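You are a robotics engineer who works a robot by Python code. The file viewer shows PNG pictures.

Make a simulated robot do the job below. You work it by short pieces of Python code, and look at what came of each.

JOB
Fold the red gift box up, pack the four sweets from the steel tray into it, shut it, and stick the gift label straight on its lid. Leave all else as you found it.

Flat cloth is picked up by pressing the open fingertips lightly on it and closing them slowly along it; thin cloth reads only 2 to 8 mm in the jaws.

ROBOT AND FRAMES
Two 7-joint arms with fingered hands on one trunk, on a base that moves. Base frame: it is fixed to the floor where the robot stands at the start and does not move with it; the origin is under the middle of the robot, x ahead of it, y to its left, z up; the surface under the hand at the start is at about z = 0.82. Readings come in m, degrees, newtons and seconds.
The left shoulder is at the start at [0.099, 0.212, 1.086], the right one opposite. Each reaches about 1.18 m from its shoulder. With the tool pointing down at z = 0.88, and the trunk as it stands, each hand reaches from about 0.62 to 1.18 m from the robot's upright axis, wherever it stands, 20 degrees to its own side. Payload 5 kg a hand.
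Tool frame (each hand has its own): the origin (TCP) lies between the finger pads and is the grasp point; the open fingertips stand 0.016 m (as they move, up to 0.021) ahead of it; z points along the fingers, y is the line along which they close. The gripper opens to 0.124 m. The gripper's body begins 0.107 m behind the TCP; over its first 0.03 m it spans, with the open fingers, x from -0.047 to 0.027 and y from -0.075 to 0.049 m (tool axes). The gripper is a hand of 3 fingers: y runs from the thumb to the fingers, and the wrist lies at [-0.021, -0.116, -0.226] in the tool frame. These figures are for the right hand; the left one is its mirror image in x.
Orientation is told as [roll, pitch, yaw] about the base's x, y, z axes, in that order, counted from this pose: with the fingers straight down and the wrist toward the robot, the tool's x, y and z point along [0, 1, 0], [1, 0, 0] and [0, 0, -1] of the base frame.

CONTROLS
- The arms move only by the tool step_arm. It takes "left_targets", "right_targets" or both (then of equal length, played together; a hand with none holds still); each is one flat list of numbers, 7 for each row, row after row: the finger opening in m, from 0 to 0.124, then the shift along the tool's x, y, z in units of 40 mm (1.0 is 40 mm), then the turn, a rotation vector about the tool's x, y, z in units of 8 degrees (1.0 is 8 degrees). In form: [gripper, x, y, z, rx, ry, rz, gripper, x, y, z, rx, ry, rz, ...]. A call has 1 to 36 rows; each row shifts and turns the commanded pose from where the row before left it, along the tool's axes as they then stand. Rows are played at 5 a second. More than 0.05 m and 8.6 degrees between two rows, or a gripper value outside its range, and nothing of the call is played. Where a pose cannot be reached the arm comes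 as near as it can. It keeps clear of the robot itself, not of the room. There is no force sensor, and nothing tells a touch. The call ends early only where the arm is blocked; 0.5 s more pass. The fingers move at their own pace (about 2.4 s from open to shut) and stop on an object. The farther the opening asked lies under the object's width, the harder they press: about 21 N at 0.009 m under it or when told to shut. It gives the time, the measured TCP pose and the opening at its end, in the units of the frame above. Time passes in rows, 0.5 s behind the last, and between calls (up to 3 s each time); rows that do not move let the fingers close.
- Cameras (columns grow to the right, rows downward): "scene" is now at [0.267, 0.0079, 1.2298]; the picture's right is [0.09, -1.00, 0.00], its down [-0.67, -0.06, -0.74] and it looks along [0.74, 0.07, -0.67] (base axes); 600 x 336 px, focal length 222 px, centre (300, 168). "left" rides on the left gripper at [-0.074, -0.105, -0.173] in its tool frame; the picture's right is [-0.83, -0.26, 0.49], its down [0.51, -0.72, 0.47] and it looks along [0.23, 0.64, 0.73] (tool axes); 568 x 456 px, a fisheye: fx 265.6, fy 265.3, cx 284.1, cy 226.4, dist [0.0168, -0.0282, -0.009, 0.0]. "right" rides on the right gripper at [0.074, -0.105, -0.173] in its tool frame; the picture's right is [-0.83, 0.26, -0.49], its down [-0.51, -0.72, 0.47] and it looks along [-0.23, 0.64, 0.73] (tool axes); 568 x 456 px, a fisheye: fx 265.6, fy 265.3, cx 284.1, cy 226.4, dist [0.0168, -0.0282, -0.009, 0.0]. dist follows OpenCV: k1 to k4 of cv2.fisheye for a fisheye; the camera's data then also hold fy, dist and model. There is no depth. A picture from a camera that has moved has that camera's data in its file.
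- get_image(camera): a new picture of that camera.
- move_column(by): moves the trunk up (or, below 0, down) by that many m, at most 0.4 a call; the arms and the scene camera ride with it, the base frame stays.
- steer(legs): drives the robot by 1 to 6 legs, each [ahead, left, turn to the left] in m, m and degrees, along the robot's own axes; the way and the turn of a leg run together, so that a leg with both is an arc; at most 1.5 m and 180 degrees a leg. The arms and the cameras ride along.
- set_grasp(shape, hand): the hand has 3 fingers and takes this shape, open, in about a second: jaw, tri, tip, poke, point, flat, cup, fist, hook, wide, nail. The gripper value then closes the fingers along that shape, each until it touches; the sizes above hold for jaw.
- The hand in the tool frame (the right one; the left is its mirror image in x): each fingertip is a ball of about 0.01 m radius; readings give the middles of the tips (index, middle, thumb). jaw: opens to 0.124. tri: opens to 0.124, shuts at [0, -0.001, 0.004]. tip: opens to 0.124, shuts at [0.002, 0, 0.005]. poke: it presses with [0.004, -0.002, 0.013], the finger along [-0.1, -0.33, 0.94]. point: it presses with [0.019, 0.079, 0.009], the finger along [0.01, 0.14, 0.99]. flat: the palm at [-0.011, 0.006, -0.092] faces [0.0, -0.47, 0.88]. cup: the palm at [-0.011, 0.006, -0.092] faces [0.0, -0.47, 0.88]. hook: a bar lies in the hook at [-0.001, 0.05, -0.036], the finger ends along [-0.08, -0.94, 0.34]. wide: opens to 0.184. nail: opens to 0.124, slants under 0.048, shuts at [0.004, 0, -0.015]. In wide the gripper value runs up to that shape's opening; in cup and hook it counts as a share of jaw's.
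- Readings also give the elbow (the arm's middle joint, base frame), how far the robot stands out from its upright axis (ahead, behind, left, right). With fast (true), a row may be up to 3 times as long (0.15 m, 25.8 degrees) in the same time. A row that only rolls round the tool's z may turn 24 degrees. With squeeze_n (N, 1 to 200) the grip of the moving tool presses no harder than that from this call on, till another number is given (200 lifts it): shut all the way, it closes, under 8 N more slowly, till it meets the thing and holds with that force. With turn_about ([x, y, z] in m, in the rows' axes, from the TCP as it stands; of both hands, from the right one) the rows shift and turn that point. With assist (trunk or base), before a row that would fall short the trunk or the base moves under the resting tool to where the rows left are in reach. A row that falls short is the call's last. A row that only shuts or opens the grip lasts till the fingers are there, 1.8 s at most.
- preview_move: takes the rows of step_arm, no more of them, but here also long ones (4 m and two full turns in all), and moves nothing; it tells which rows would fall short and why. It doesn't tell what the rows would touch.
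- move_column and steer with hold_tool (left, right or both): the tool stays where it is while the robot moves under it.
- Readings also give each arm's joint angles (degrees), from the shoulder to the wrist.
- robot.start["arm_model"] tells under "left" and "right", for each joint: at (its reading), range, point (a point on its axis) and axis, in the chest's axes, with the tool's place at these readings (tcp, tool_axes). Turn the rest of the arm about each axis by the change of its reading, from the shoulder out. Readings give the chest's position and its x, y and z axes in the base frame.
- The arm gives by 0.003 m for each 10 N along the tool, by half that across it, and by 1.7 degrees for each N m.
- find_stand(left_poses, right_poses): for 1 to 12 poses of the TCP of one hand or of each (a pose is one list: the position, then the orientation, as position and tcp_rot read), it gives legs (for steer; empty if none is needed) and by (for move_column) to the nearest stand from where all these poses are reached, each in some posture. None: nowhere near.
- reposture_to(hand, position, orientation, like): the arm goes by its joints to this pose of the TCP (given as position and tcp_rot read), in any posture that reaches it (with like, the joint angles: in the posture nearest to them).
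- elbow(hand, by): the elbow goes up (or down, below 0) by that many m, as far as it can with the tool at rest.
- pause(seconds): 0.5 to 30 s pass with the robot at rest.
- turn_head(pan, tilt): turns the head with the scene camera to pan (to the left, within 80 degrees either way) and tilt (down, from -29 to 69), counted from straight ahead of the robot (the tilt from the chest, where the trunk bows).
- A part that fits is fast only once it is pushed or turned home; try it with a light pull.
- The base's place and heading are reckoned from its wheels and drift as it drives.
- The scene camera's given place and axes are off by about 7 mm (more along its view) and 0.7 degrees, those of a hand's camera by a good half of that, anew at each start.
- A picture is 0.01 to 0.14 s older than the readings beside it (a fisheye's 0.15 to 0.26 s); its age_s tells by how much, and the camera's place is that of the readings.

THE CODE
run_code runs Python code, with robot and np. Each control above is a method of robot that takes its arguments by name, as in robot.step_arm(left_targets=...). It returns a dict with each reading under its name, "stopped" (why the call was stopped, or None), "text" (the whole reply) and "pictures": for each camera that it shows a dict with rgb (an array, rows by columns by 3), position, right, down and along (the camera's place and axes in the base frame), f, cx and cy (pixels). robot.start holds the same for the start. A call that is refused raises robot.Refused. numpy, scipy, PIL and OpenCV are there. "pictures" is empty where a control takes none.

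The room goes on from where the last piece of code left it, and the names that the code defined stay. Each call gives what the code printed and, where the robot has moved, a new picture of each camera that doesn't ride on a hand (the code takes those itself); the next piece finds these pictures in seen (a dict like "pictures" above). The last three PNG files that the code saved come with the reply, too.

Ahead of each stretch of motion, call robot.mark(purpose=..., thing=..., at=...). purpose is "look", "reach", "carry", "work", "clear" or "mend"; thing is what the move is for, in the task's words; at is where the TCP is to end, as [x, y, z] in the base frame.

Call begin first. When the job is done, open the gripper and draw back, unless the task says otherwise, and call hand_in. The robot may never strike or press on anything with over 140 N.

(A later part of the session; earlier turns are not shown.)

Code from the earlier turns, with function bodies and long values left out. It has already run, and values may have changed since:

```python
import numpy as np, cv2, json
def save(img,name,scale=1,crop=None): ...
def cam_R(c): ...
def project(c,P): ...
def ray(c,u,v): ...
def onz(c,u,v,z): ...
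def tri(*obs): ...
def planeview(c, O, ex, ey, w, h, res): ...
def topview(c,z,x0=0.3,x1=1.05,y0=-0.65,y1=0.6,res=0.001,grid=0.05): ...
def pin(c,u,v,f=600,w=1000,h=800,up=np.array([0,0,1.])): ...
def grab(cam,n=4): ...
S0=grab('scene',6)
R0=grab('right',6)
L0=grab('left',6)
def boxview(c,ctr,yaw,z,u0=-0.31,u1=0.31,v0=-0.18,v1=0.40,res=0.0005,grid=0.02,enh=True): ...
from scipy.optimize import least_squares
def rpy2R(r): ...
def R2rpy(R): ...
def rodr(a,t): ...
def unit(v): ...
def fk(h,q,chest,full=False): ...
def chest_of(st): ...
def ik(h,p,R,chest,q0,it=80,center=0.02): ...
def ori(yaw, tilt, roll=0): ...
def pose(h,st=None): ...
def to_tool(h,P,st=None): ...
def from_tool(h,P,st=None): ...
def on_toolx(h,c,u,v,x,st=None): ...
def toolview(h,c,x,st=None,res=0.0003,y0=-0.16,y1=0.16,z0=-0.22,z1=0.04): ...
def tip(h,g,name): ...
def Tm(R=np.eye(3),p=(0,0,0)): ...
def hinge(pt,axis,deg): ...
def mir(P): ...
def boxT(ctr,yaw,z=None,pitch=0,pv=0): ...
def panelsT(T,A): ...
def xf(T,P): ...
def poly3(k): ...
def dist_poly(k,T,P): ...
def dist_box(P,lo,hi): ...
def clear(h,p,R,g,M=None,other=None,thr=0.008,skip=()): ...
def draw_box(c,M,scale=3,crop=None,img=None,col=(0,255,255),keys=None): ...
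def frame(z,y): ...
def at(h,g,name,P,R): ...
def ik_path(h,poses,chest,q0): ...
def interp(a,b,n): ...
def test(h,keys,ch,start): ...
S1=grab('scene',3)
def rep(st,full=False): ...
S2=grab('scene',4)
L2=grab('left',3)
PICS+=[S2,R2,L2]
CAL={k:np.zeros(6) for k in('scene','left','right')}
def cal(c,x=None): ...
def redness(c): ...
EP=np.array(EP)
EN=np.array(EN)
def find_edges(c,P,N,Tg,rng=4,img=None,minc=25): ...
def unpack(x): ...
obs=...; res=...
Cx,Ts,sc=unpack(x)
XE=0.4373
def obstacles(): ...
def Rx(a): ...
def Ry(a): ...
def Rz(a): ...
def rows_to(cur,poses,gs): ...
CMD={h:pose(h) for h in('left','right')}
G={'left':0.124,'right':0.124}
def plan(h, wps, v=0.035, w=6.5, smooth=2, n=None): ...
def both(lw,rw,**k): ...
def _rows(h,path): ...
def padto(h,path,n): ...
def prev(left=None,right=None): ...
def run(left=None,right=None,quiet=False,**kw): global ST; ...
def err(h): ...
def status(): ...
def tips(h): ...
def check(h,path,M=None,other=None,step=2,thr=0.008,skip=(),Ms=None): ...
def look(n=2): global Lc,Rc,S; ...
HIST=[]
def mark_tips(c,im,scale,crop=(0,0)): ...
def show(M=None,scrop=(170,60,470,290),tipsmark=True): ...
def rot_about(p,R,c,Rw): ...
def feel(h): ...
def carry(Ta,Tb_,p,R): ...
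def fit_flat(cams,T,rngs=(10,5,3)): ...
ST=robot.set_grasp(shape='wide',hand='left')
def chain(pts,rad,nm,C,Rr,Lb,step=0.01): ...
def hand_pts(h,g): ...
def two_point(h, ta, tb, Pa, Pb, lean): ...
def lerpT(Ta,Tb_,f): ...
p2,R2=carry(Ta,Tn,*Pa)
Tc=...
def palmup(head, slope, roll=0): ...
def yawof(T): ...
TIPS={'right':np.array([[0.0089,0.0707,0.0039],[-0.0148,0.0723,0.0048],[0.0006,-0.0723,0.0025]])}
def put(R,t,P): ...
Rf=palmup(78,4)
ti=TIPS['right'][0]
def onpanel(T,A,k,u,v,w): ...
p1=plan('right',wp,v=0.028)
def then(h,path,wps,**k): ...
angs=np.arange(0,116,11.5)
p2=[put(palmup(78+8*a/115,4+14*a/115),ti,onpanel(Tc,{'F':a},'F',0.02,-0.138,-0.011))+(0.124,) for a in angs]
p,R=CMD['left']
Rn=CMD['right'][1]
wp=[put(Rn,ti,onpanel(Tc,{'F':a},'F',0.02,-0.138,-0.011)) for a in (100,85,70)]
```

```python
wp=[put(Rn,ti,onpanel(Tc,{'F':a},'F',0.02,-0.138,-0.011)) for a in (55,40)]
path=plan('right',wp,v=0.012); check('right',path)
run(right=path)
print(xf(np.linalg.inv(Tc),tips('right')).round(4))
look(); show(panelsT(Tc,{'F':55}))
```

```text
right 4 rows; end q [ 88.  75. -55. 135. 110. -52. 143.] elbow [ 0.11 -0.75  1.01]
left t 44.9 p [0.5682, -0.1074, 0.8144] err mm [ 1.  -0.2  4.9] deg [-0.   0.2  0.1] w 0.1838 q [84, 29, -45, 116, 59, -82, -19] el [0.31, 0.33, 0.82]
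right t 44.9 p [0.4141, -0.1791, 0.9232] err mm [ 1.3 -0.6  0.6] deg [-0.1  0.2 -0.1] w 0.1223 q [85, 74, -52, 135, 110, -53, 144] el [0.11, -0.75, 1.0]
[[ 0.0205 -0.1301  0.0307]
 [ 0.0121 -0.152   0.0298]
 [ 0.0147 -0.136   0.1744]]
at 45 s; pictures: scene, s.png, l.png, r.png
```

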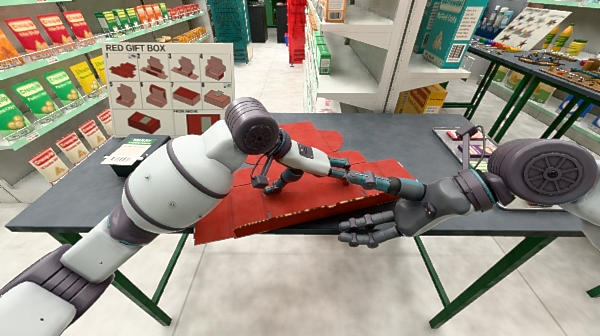

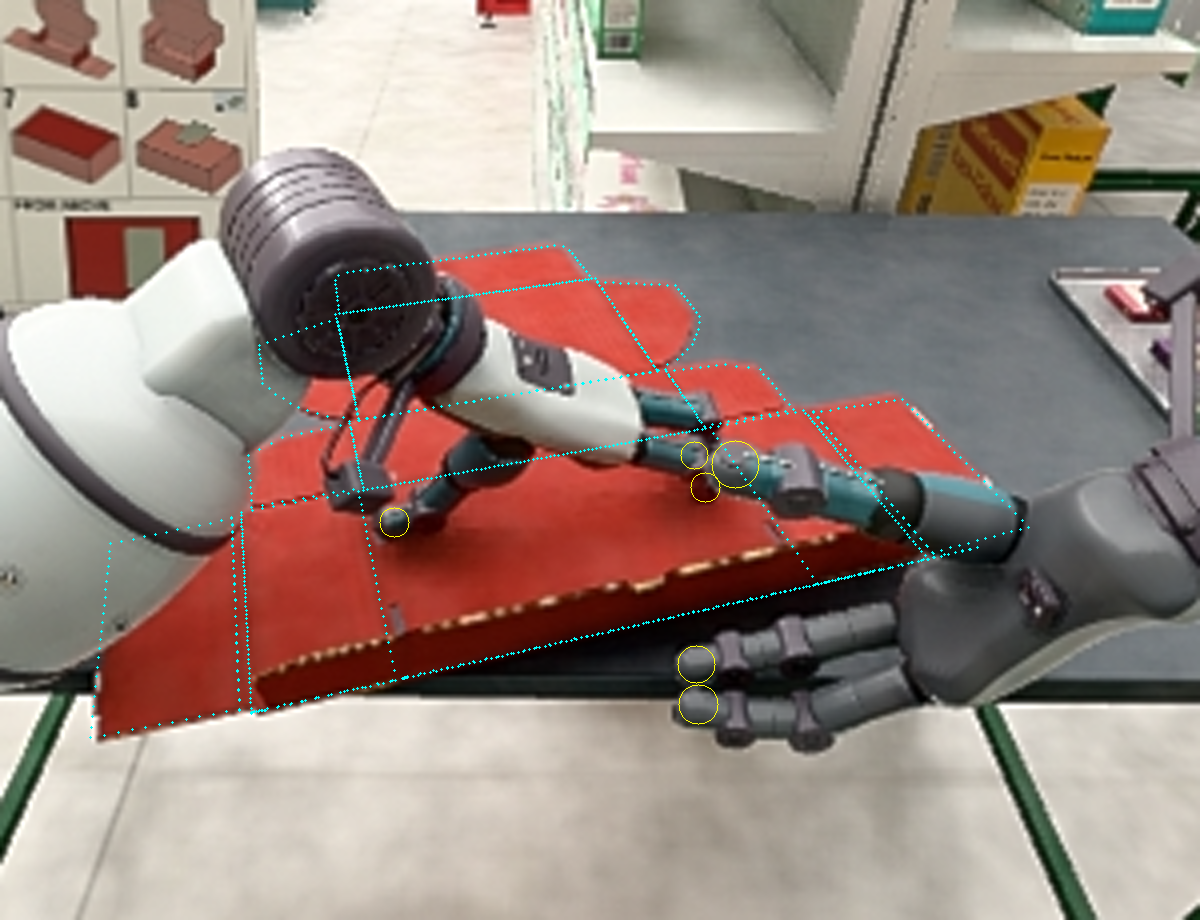

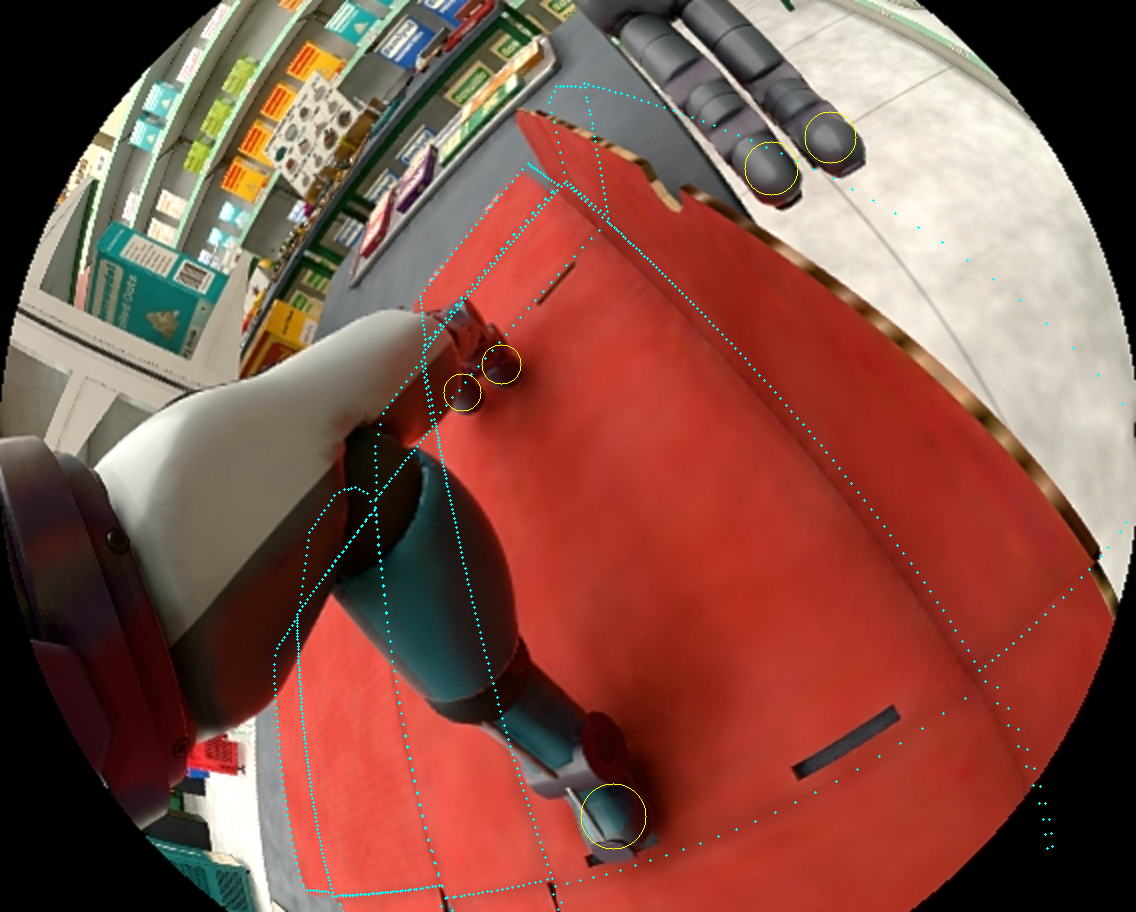

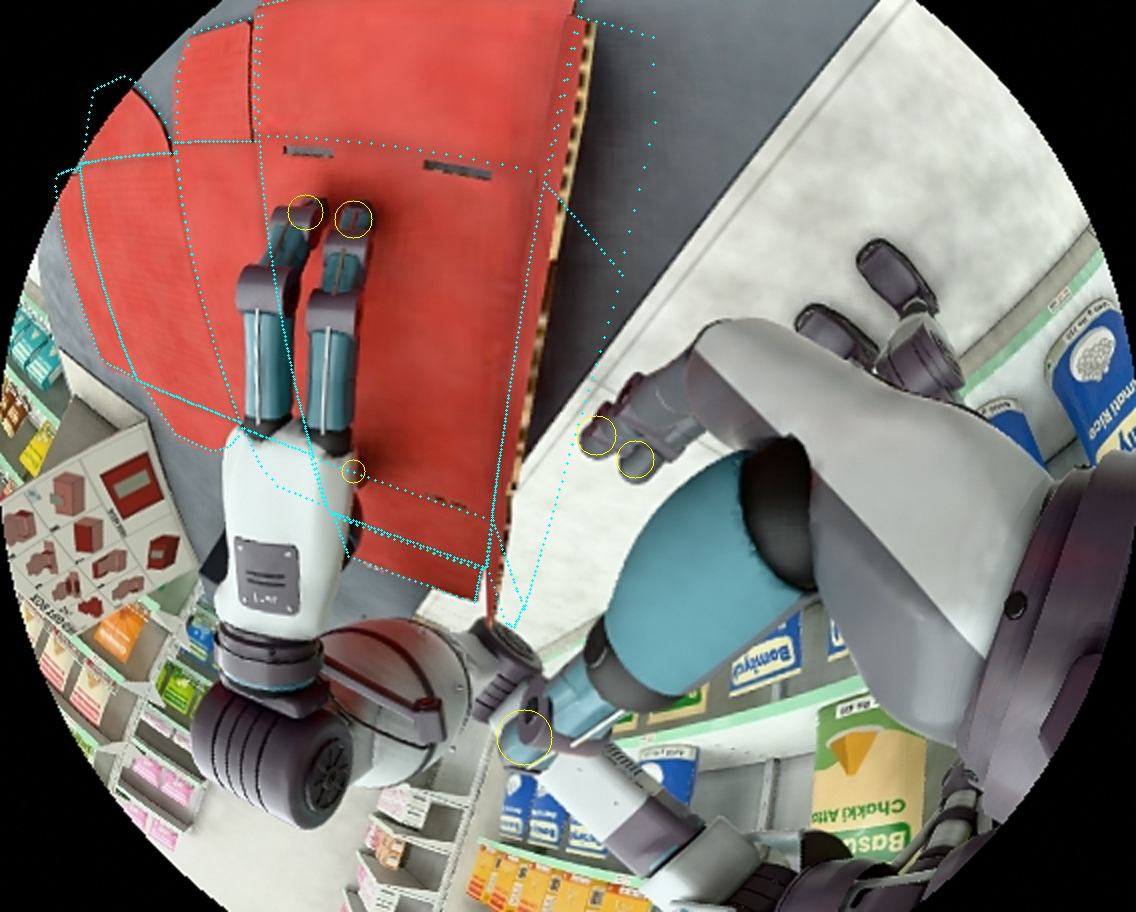

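```python
print(len(HIST))
shots=[([S0,R0,L0,S1],[0.5791,-0.1424,22.47],None),([S2,R2,L2],[0.5801,-0.1417,22.58],None),(list(HIST[0]),[0.5801,-0.1417,22.58],None),(list(HIST[1]),[0.5747,-0.1364,21.58],None),(list(HIST[2]),[0.5747,-0.1364,21.58],None),(list(HIST[3]),[0.5683,-0.1317,20.03],None),(list(HIST[4]),[0.5571,-0.1261,17.12],None),(list(HIST[5]),[0.5421,-0.1227,15.85],None)]+[(list(HIST[k]),[0.5421,-0.1227,15.85],'nofront') for k in(6,7,8)]
# add slot edges as features
SP=[];SN=[]
for su in(1,-1):
    for sv in(1,-1):
        for v in np.linspace(.029,.053,5): SP+= [[su*.1197,sv*v,0],[su*.1247,sv*v,0]]; SN+=[[su,0,0],[-su,0,0]]
        SP+=[[su*.1222,sv*.0245,0],[su*.1222,sv*.057,0]]; SN+=[[0,sv,0],[0,-sv,0]]
EP2=np.vstack([EP,SP]); EN2=np.vstack([EN,SN]); ET2=np.c_[-EN2[:,1],EN2[:,0],EN2[:,2]]
x=np.r_[CAL['scene'],CAL['left'],CAL['right'],0.8214,0.997,0.0,np.concatenate([s[1] for s in shots])]
def unp(x): return {'scene':x[0:6],'left':x[6:12],'right':x[12:18]},[boxT(x[21+3*i:23+3*i],x[23+3*i],x[18]) for i in range(len(shots))],EP2*x[19]+EN2*x[20]
RED={}
for rng in(6,4,3):
    Cx,Ts,E=unp(x); obs=[]
    for i,(cams,_,fl) in enumerate(shots):
        for c in cams:
            img=RED.setdefault(id(c['rgb']),redness(c)); T=Ts[i]
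            q,n,ok=find_edges(cal(c,Cx[c['cam']]),xf(T,E),EN2@T[:3,:3].T,ET2@T[:3,:3].T,rng,img)
            if fl: ok&=EP2[:,1]>-0.06
            if c['cam']=='scene': ok[len(EP):]=False
            obs.append((i,c,q[ok],n[ok],ok))
    def res(x,split=False):
        Cx,Ts,E=unp(x); r=[((project(cal(c,Cx[c['cam']]),xf(Ts[i],E[ok]))-q)*n).sum(1)/1.5 for i,c,q,n,ok in obs]
        if split: return r
        r=np.concatenate(r); r=np.sign(r)*np.sqrt(0.25*np.log1p(r**2/0.25))
        return np.r_[r,x[0:3]/0.0045,x[3:6]/0.008,x[6:9]/0.0026,x[9:12]/0.0045,x[12:15]/0.0026,x[15:18]/0.0045,(x[18]-0.8213)/0.0005]
    x=least_squares(res,x,x_scale=np.r_[np.ones(19)*0.003,0.01,0.001,np.tile([.003,.003,.3],len(shots))],max_nfev=12).x
print(x[:21].round(4)); print(x[21:].reshape(-1,3).round(4))
print([(o[1]['cam'][0],len(r),round(float(np.median(abs(r))*1.5),2)) for o,r in zip(obs,res(x,True))])
Cx,Ts,E=unp(x)
for k in CAL: CAL[k]=Cx[k].copy()
Tc=boxT(x[-3:-1],x[-1]); S,Lc,Rc=[cal(c) for c in HIST[-1]]
show(panelsT(Tc,{'F':72}))
```

```text
9
Traceback (most recent call last):
  File "code27", line 18, in <module>
    img=RED.setdefault(id(c['rgb']),redness(c)); T=Ts[i]
                          ~^^^^^^^
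IndexError: only integers, slices (`:`), ellipsis (`...`), numpy.newaxis (`None`) and integer or boolean arrays are valid indices
at 45 s; pictures: none, as the robot has not moved
```

```python
shots[0]=(PICS[:4],)+shots[0][1:]; shots[1]=(PICS[4:7],)+shots[1][1:]
x=np.r_[CAL['scene'],CAL['left'],CAL['right'],0.8214,0.997,0.0,np.concatenate([s[1] for s in shots])]
for rng in(6,4,3):
    Cx,Ts,E=unp(x); obs=[]
    for i,(cams,_,fl) in enumerate(shots):
        for c in cams:
            img=RED.setdefault(id(c['rgb']),redness(c)); T=Ts[i]
            q,n,ok=find_edges(cal(c,Cx[c['cam']]),xf(T,E),EN2@T[:3,:3].T,ET2@T[:3,:3].T,rng,img)
            if fl: ok&=EP2[:,1]>-0.06
            if c['cam']=='scene': ok[len(EP):]=False
            obs.append((i,c,q[ok],n[ok],ok))
    def res(x,split=False):
        Cx,Ts,E=unp(x); r=[((project(cal(c,Cx[c['cam']]),xf(Ts[i],E[ok]))-q)*n).sum(1)/1.5 for i,c,q,n,ok in obs]
        if split: return r
        r=np.concatenate(r); r=np.sign(r)*np.sqrt(0.25*np.log1p(r**2/0.25))
        return np.r_[r,x[0:3]/0.0045,x[3:6]/0.008,x[6:9]/0.0026,x[9:12]/0.0045,x[12:15]/0.0026,x[15:18]/0.0045,(x[18]-0.8213)/0.0005]
    x=least_squares(res,x,x_scale=np.r_[np.ones(19)*0.003,0.01,0.001,np.tile([.003,.003,.3],len(shots))],max_nfev=12).x
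np.set_printoptions(suppress=True,linewidth=170)
print(x[:21].round(4)); print(x[21:].reshape(-1,3).round(4))
print([(o[1]['cam'][0],len(r),round(float(np.median(abs(r))*1.5),2)) for o,r in zip(obs,res(x,True))])
Cx,Ts,E=unp(x)
for k in CAL: CAL[k]=Cx[k].copy()
Tc=boxT(x[-3:-1],x[-1]); S,Lc,Rc=[cal(c) for c in HIST[-1]]
show(panelsT(Tc,{'F':72}))
```

```text
[ 0.0023 -0.0032  0.0048 -0.002  -0.0005  0.0078  0.0004 -0.0019 -0.001   0.0055 -0.0028 -0.0015 -0.0033 -0.0059 -0.0002  0.0032 -0.0038 -0.0051  0.8215  0.9969  0.0002]
[[ 0.5798 -0.1425 22.4358]
 [ 0.5809 -0.1416 22.5693]
 [ 0.5811 -0.1406 22.3364]
 [ 0.5748 -0.1375 21.6447]
 [ 0.5747 -0.1362 21.4506]
 [ 0.5689 -0.1326 20.0393]
 [ 0.5576 -0.1264 16.9915]
 [ 0.5424 -0.1229 15.7179]
 [ 0.5466 -0.1207 16.6607]
 [ 0.5457 -0.1236 16.6391]
 [ 0.5455 -0.1233 16.6522]]
[('s', 266, 0.16), ('r', 212, 0.21), ('l', 72, 0.15), ('s', 149, 0.13), ('s', 266, 0.13), ('r', 273, 0.22), ('l', 148, 0.15), ('s', 153, 0.27), ('l', 116, 0.43), ('r', 191, 0.64), ('s', 239, 0.19), ('l', 61, 0.41), ('r', 200, 0.21), ('s', 241, 0.16), ('l', 53, 0.65), ('r', 206, 0.22), ('s', 175, 0.14), ('l', 135, 0.24), ('r', 202, 0.19), ('s', 185, 0.11), ('l', 136, 0.53), ('r', 197, 0.16), ('s', 203, 0.2), ('l', 134, 0.45), ('r', 192, 0.19), ('s', 82, 0.29), ('l', 53, 0.2), ('r', 125, 0.35), ('s', 77, 0.22), ('l', 71, 0.19), ('r', 107, 0.18), ('s', 106, 0.14), ('l', 72, 0.2), ('r', 86, 0.3)]
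at 45 s; pictures: s.png, l.png, r.png
```

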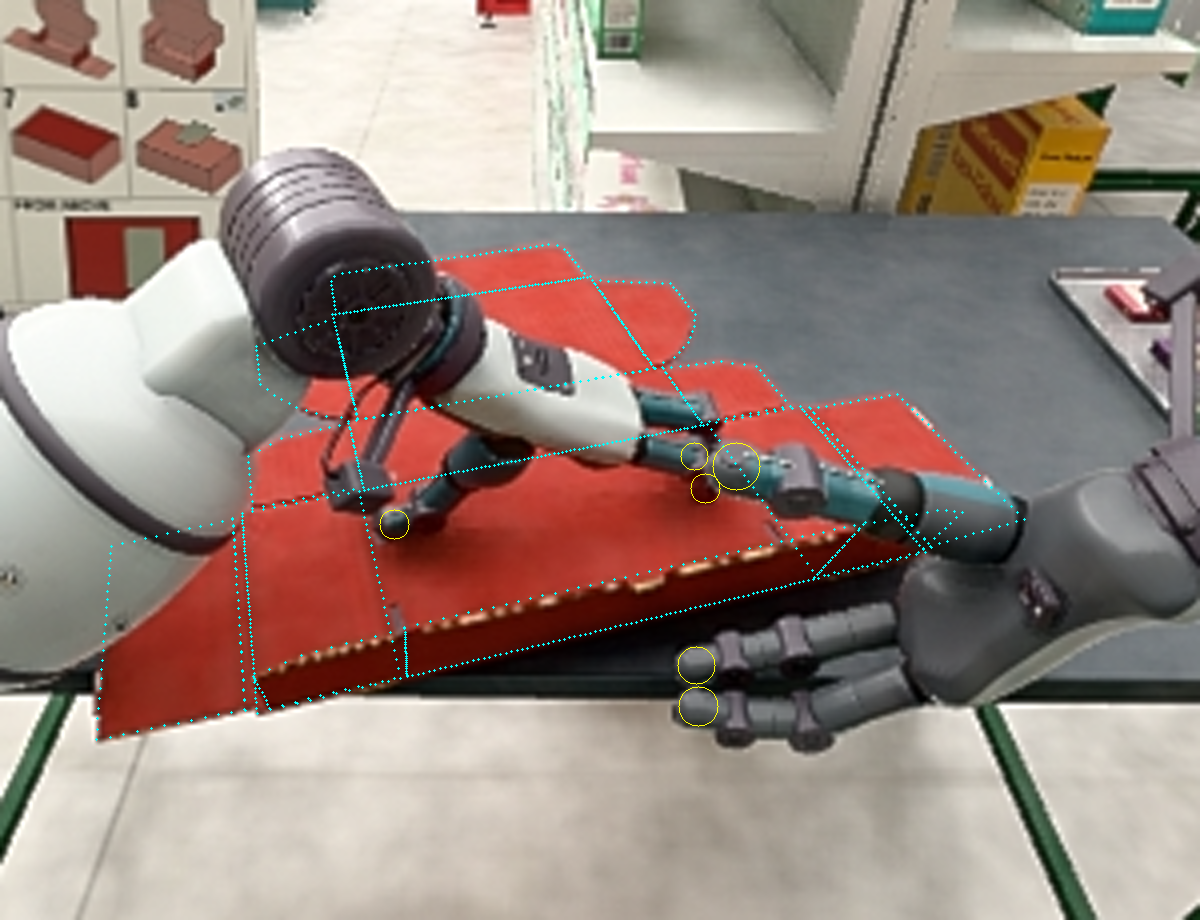

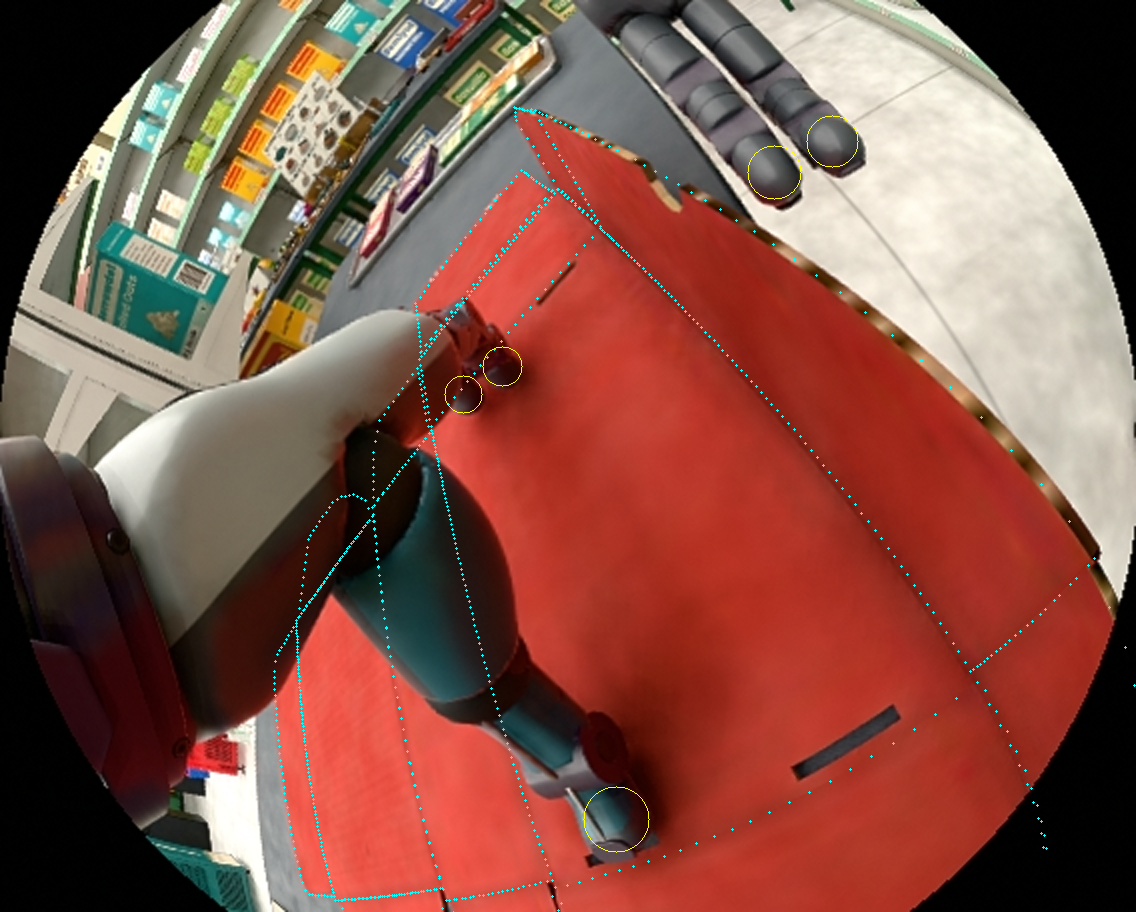

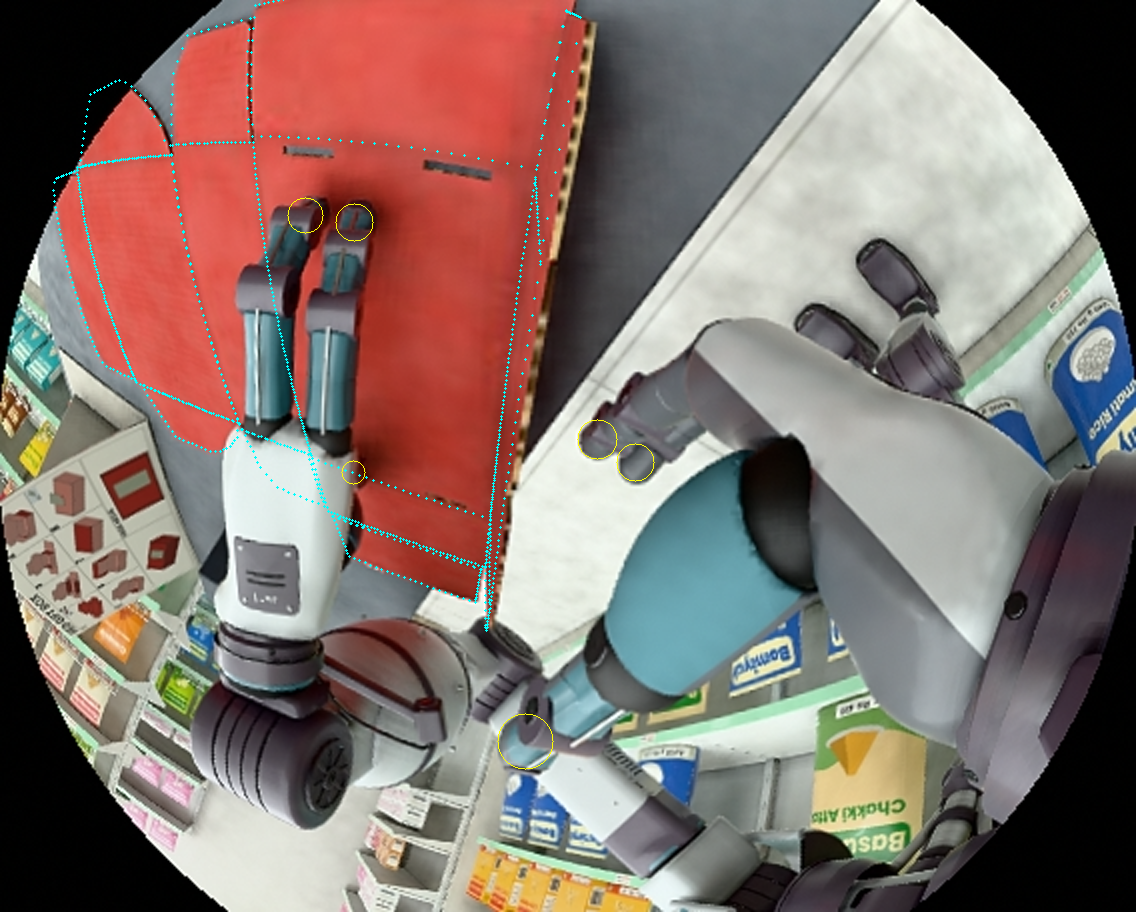

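```python
Rn=palmup(88,20)
angs=[60,75,90,105,120,133]
wp=[put(Rn,ti,onpanel(Tc,{'F':a},'F',0.04,-0.138,-0.012)) for a in angs]
check('right',[w+(0.124,) for w in wp],Ms=[panelsT(Tc,{'F':max(a,70)}) for a in angs],step=1,thr=0.004)
print(clear('left',*pose('left'),0.184,panelsT(Tc,{'F':136})))
p,R=CMD['left']
robot.mark(purpose='work',thing='front wall of the red gift box (bend past upright)',at=[float(v) for v in wp[-1][0]])
run(plan('left',[(p-[0,0,0.002],R)]),plan('right',wp,v=0.012))
print(xf(np.linalg.inv(Tc),tips('right')).round(4))
look(); show(panelsT(Tc,{'F':132}))
```

```text
right 1 ['F/indextip:2']
  right 2 ['F/indextip:2']
  right 3 ['F/indextip:1']
  right 4 ['F/indextip:1', 'otherhand/indextip:25']
  right 5 ['F/indextip:1', 'otherhand/indextip:14']
right 6 rows; end q [ 96.  64. -56. 122. 112. -62. 141.] elbow [ 0.19 -0.71  0.99]
['table/thumbtip:-0', 'base/thumbtip:-2', 'F/index6:3']
left t 47.6 p [0.5668, -0.1057, 0.8131] err mm [-0.4  1.5  5.6] deg [-0.1  0.2  0.2] w 0.184 q [84, 29, -45, 116, 59, -82, -19] el [0.31, 0.33, 0.82]
right t 47.6 p [0.5048, -0.173, 0.9464] err mm [-1.  -0.1  1.8] deg [-0.2  0.7 -0.1] w 0.1229 q [93, 63, -52, 122, 111, -64, 142] el [0.19, -0.71, 0.97]
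[[ 0.0382 -0.0468  0.0568]
 [ 0.0314 -0.0683  0.0531]
 [ 0.0291 -0.0501  0.1985]]
at 48 s; pictures: scene, s.png, l.png, r.png
```

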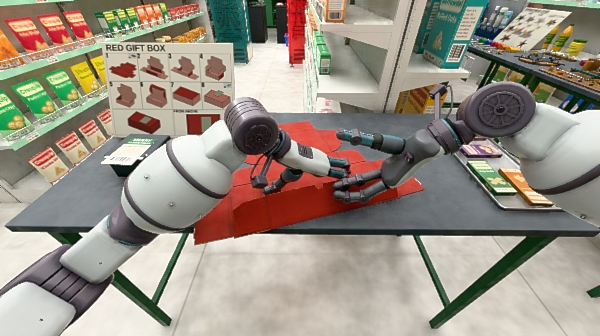

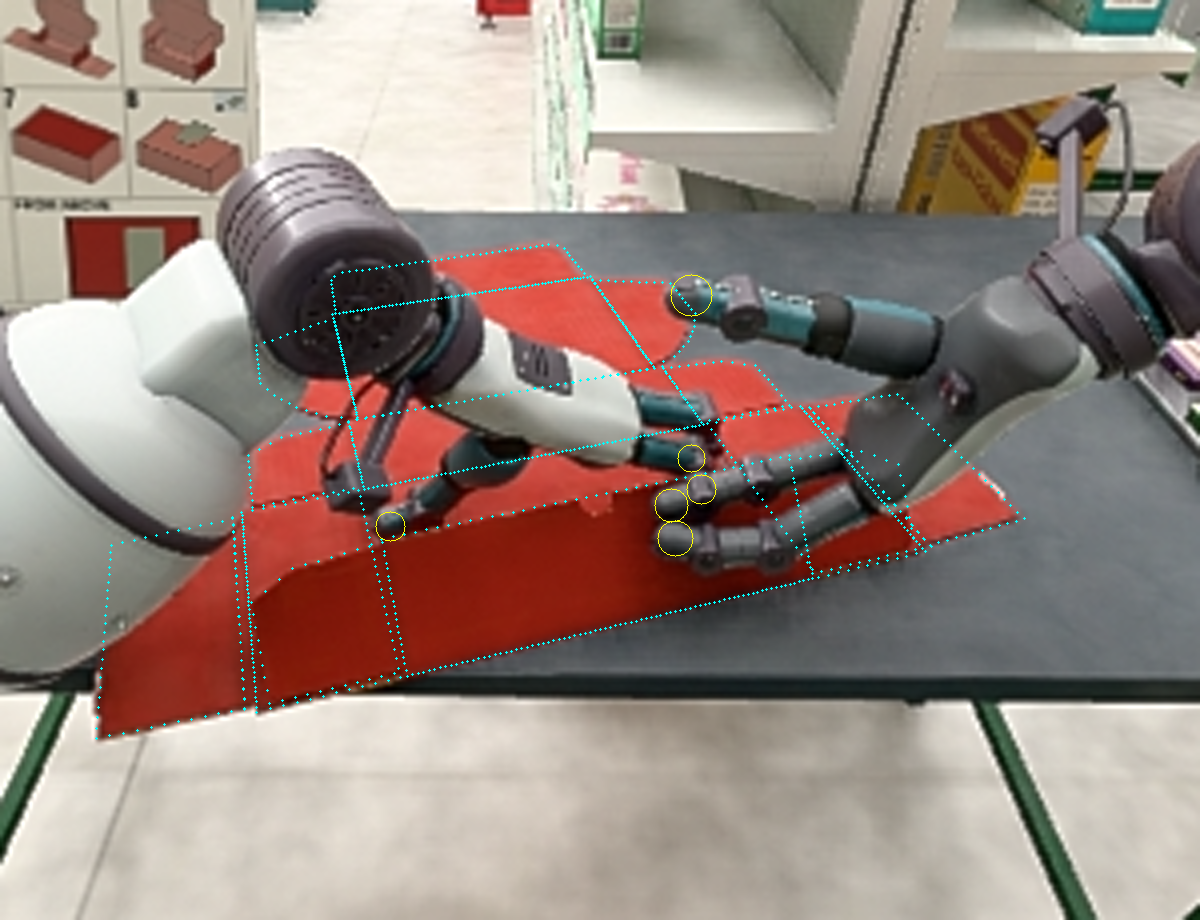

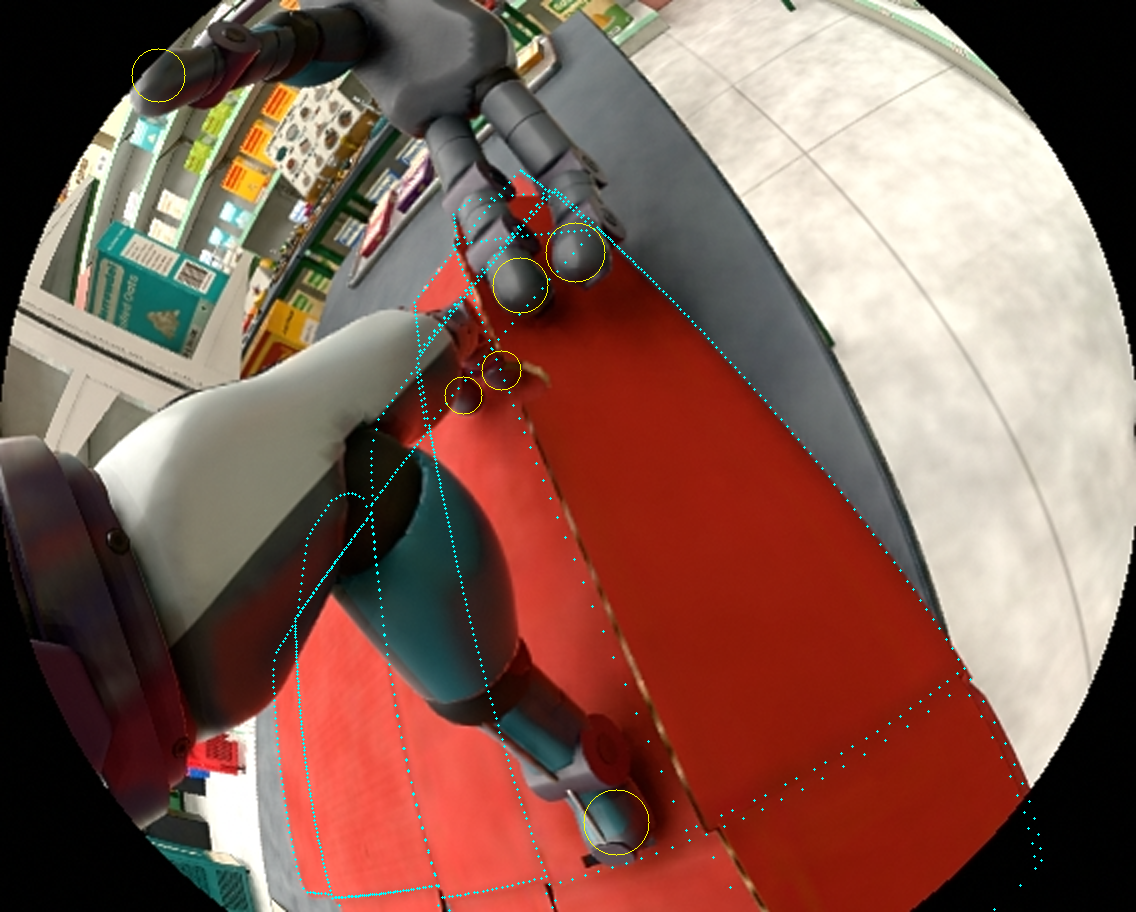

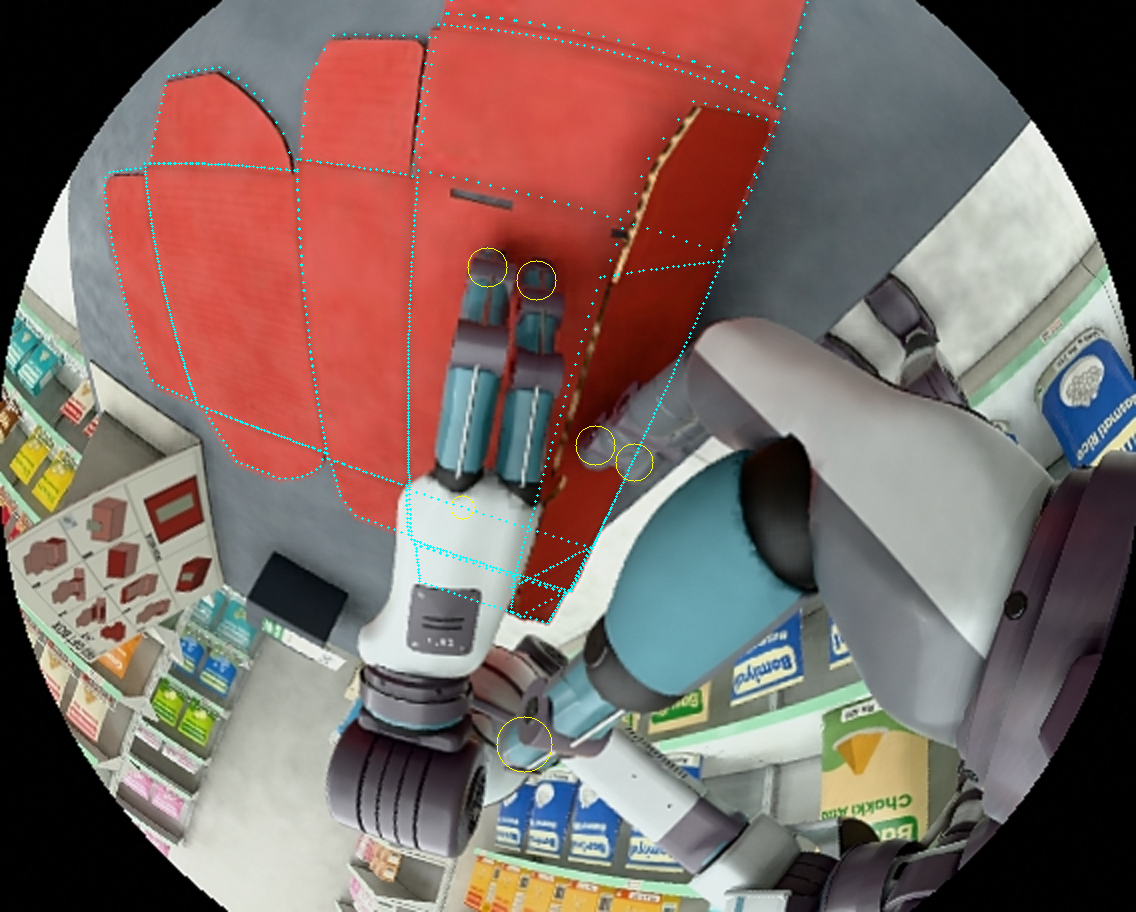

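```python
wp=[put(Rn,ti,onpanel(Tc,{'F':a},'F',u,-0.138,-0.012)) for a,u in ((115,.04),(100,.04),(85,.04),(68,.045))]
robot.mark(purpose='clear',thing='front wall of the red gift box',at=[float(v) for v in wp[-1][0]])
run(right=plan('right',wp,v=0.018))
look(); show(panelsT(Tc,{'F':86}))
```

```text
left t 49.7 p [0.5671, -0.1054, 0.8131] err mm [-0.1  1.8  5.6] deg [0.1 0.2 0.2] w 0.1839 q [84, 29, -45, 116, 59, -82, -19] el [0.31, 0.34, 0.82]
right t 49.7 p [0.4453, -0.1979, 0.9441] err mm [ 2.  -1.   0.2] deg [-0.1 -0.   0. ] w 0.122 q [89, 71, -49, 130, 114, -61, 140] el [0.13, -0.74, 1.0]
at 50 s; pictures: scene, s.png, l.png, r.png
```

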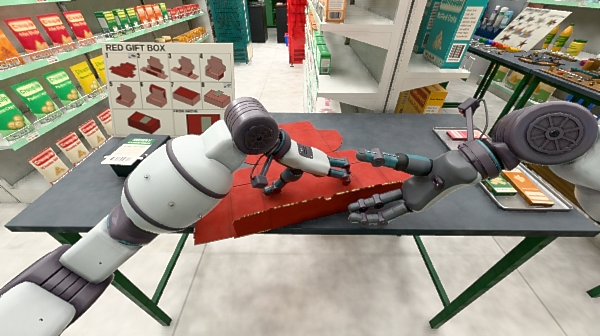

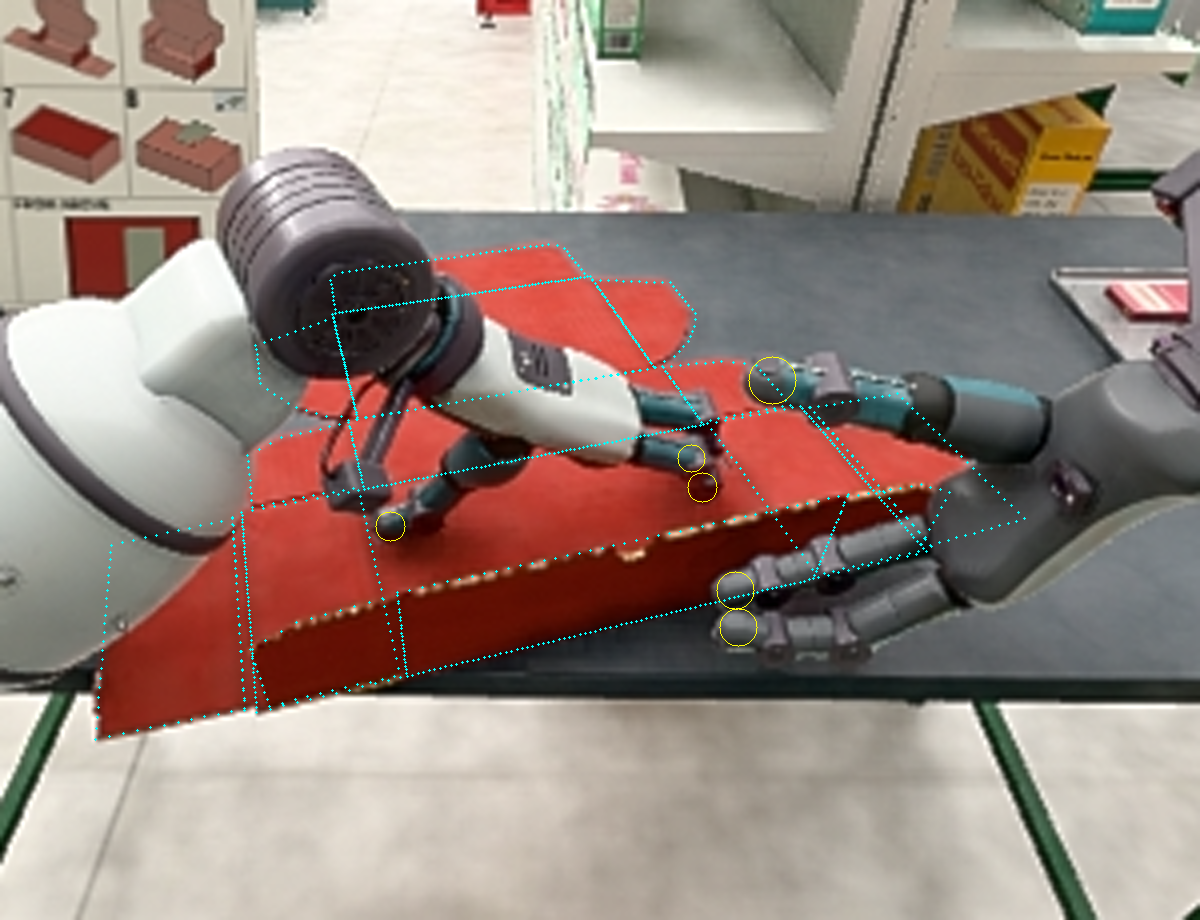

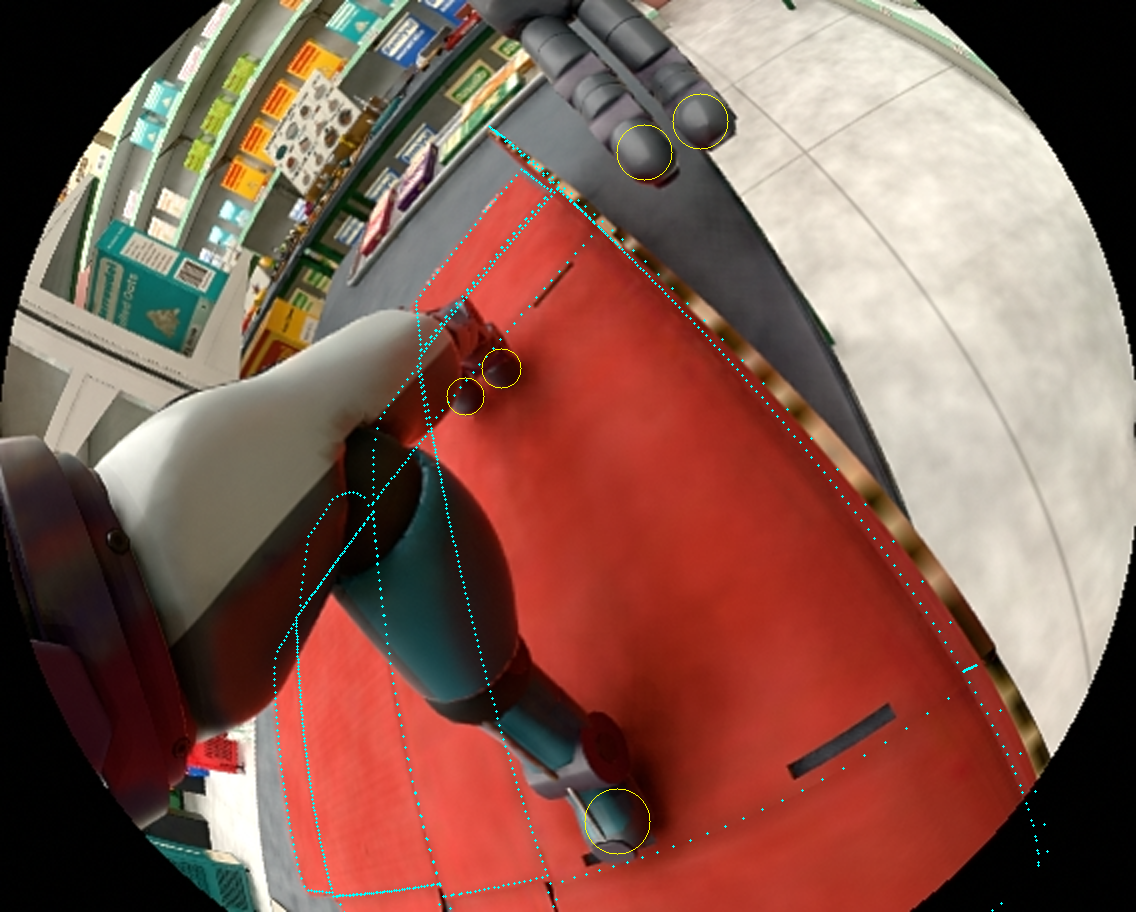

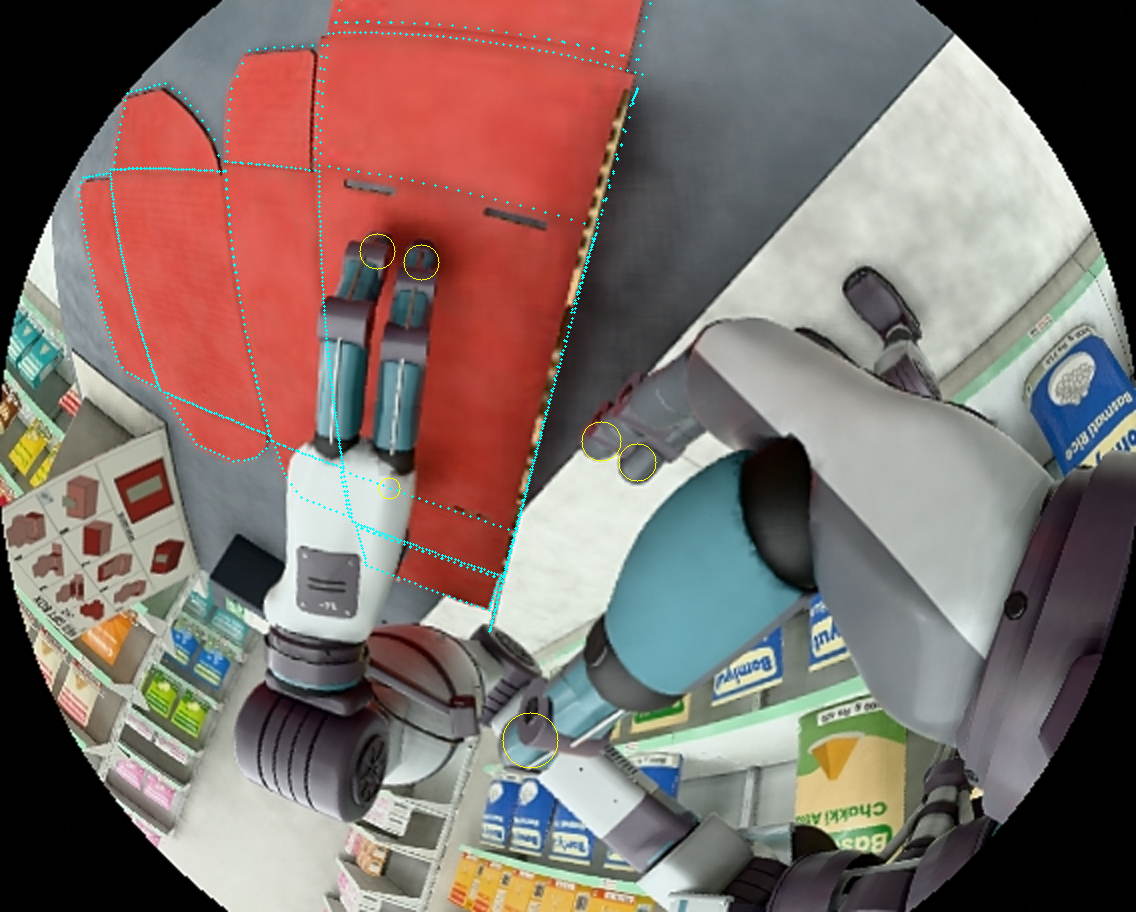

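```python
A={'F':86}
Tgoal=boxT([XE+0.045,-0.108],0)
pH,RH=two_point('left',np.array([0.0005,-0.0716,0.002]),np.array([-0.009,0.0715,0.0035]),xf(Tc,[-.036,-0.035,0.022]),xf(Tc,[.108,-0.035,0.022]),-8)
p,R=CMD['left']
Rpu=palmup(95,10)
wpR=[put(Rn,ti,xf(Tc,[0.10,-0.125,0.115])),put(Rpu,ti,xf(Tgoal,[.26,.135,.11]))]
lp,rp=both([(p+[0,0,0.03],R),(pH,RH)],wpR,v=0.03)
check('left',lp,panelsT(Tc,A),rp); check('right',rp,panelsT(Tc,A),lp)
print(clear('left',pH,RH,0.124,panelsT(Tc,A),thr=0.015))
robot.mark(purpose='reach',thing='front wall of the red gift box (as a handle)',at=[float(v) for v in pH])
run(lp,rp)
ST=robot.set_grasp(shape='tip',hand='left'); G['left']=0.124
print(ST['left_fingertips'],xf(np.linalg.inv(Tc),tips('left')).round(4))
look(); show(panelsT(Tc,A))
```

```text
left 0 ['table/thumbtip:-0', 'base/thumbtip:-2']
left 11 rows; end q [100.  30. -61. 110.  79. -74.   4.] elbow [0.37 0.34 0.92]
right 11 rows; end q [ 93.  62. -42.  88. 131. -89. 110.] elbow [ 0.19 -0.71  0.98]
['table/middletip:9', 'base/middletip:7']
left t 52.9 p [0.5269, -0.1656, 0.8461] err mm [0.3 0.7 1. ] deg [ 0.1  0.1 -0.1] w 0.183 q [87, 21, -42, 110, 69, -90, 0] el [0.34, 0.27, 0.82]
right t 52.9 p [0.6104, -0.3809, 1.0014] err mm [ 1.  -0.9  0.5] deg [-0.1  0.1 -0.2] w 0.122 q [95, 63, -45, 88, 132, -88, 110] el [0.19, -0.71, 0.98]
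[[-0.0013, 0.0714, 0.0035], [0.0139, -0.0023, -0.0525], [-0.0004, -0.0729, 0.0031]] [[ 0.1064 -0.0269  0.0216]
 [ 0.0314 -0.0091  0.0751]
 [-0.0376 -0.0357  0.0221]]
at 54 s; pictures: scene, s.png, l.png, r.png
```

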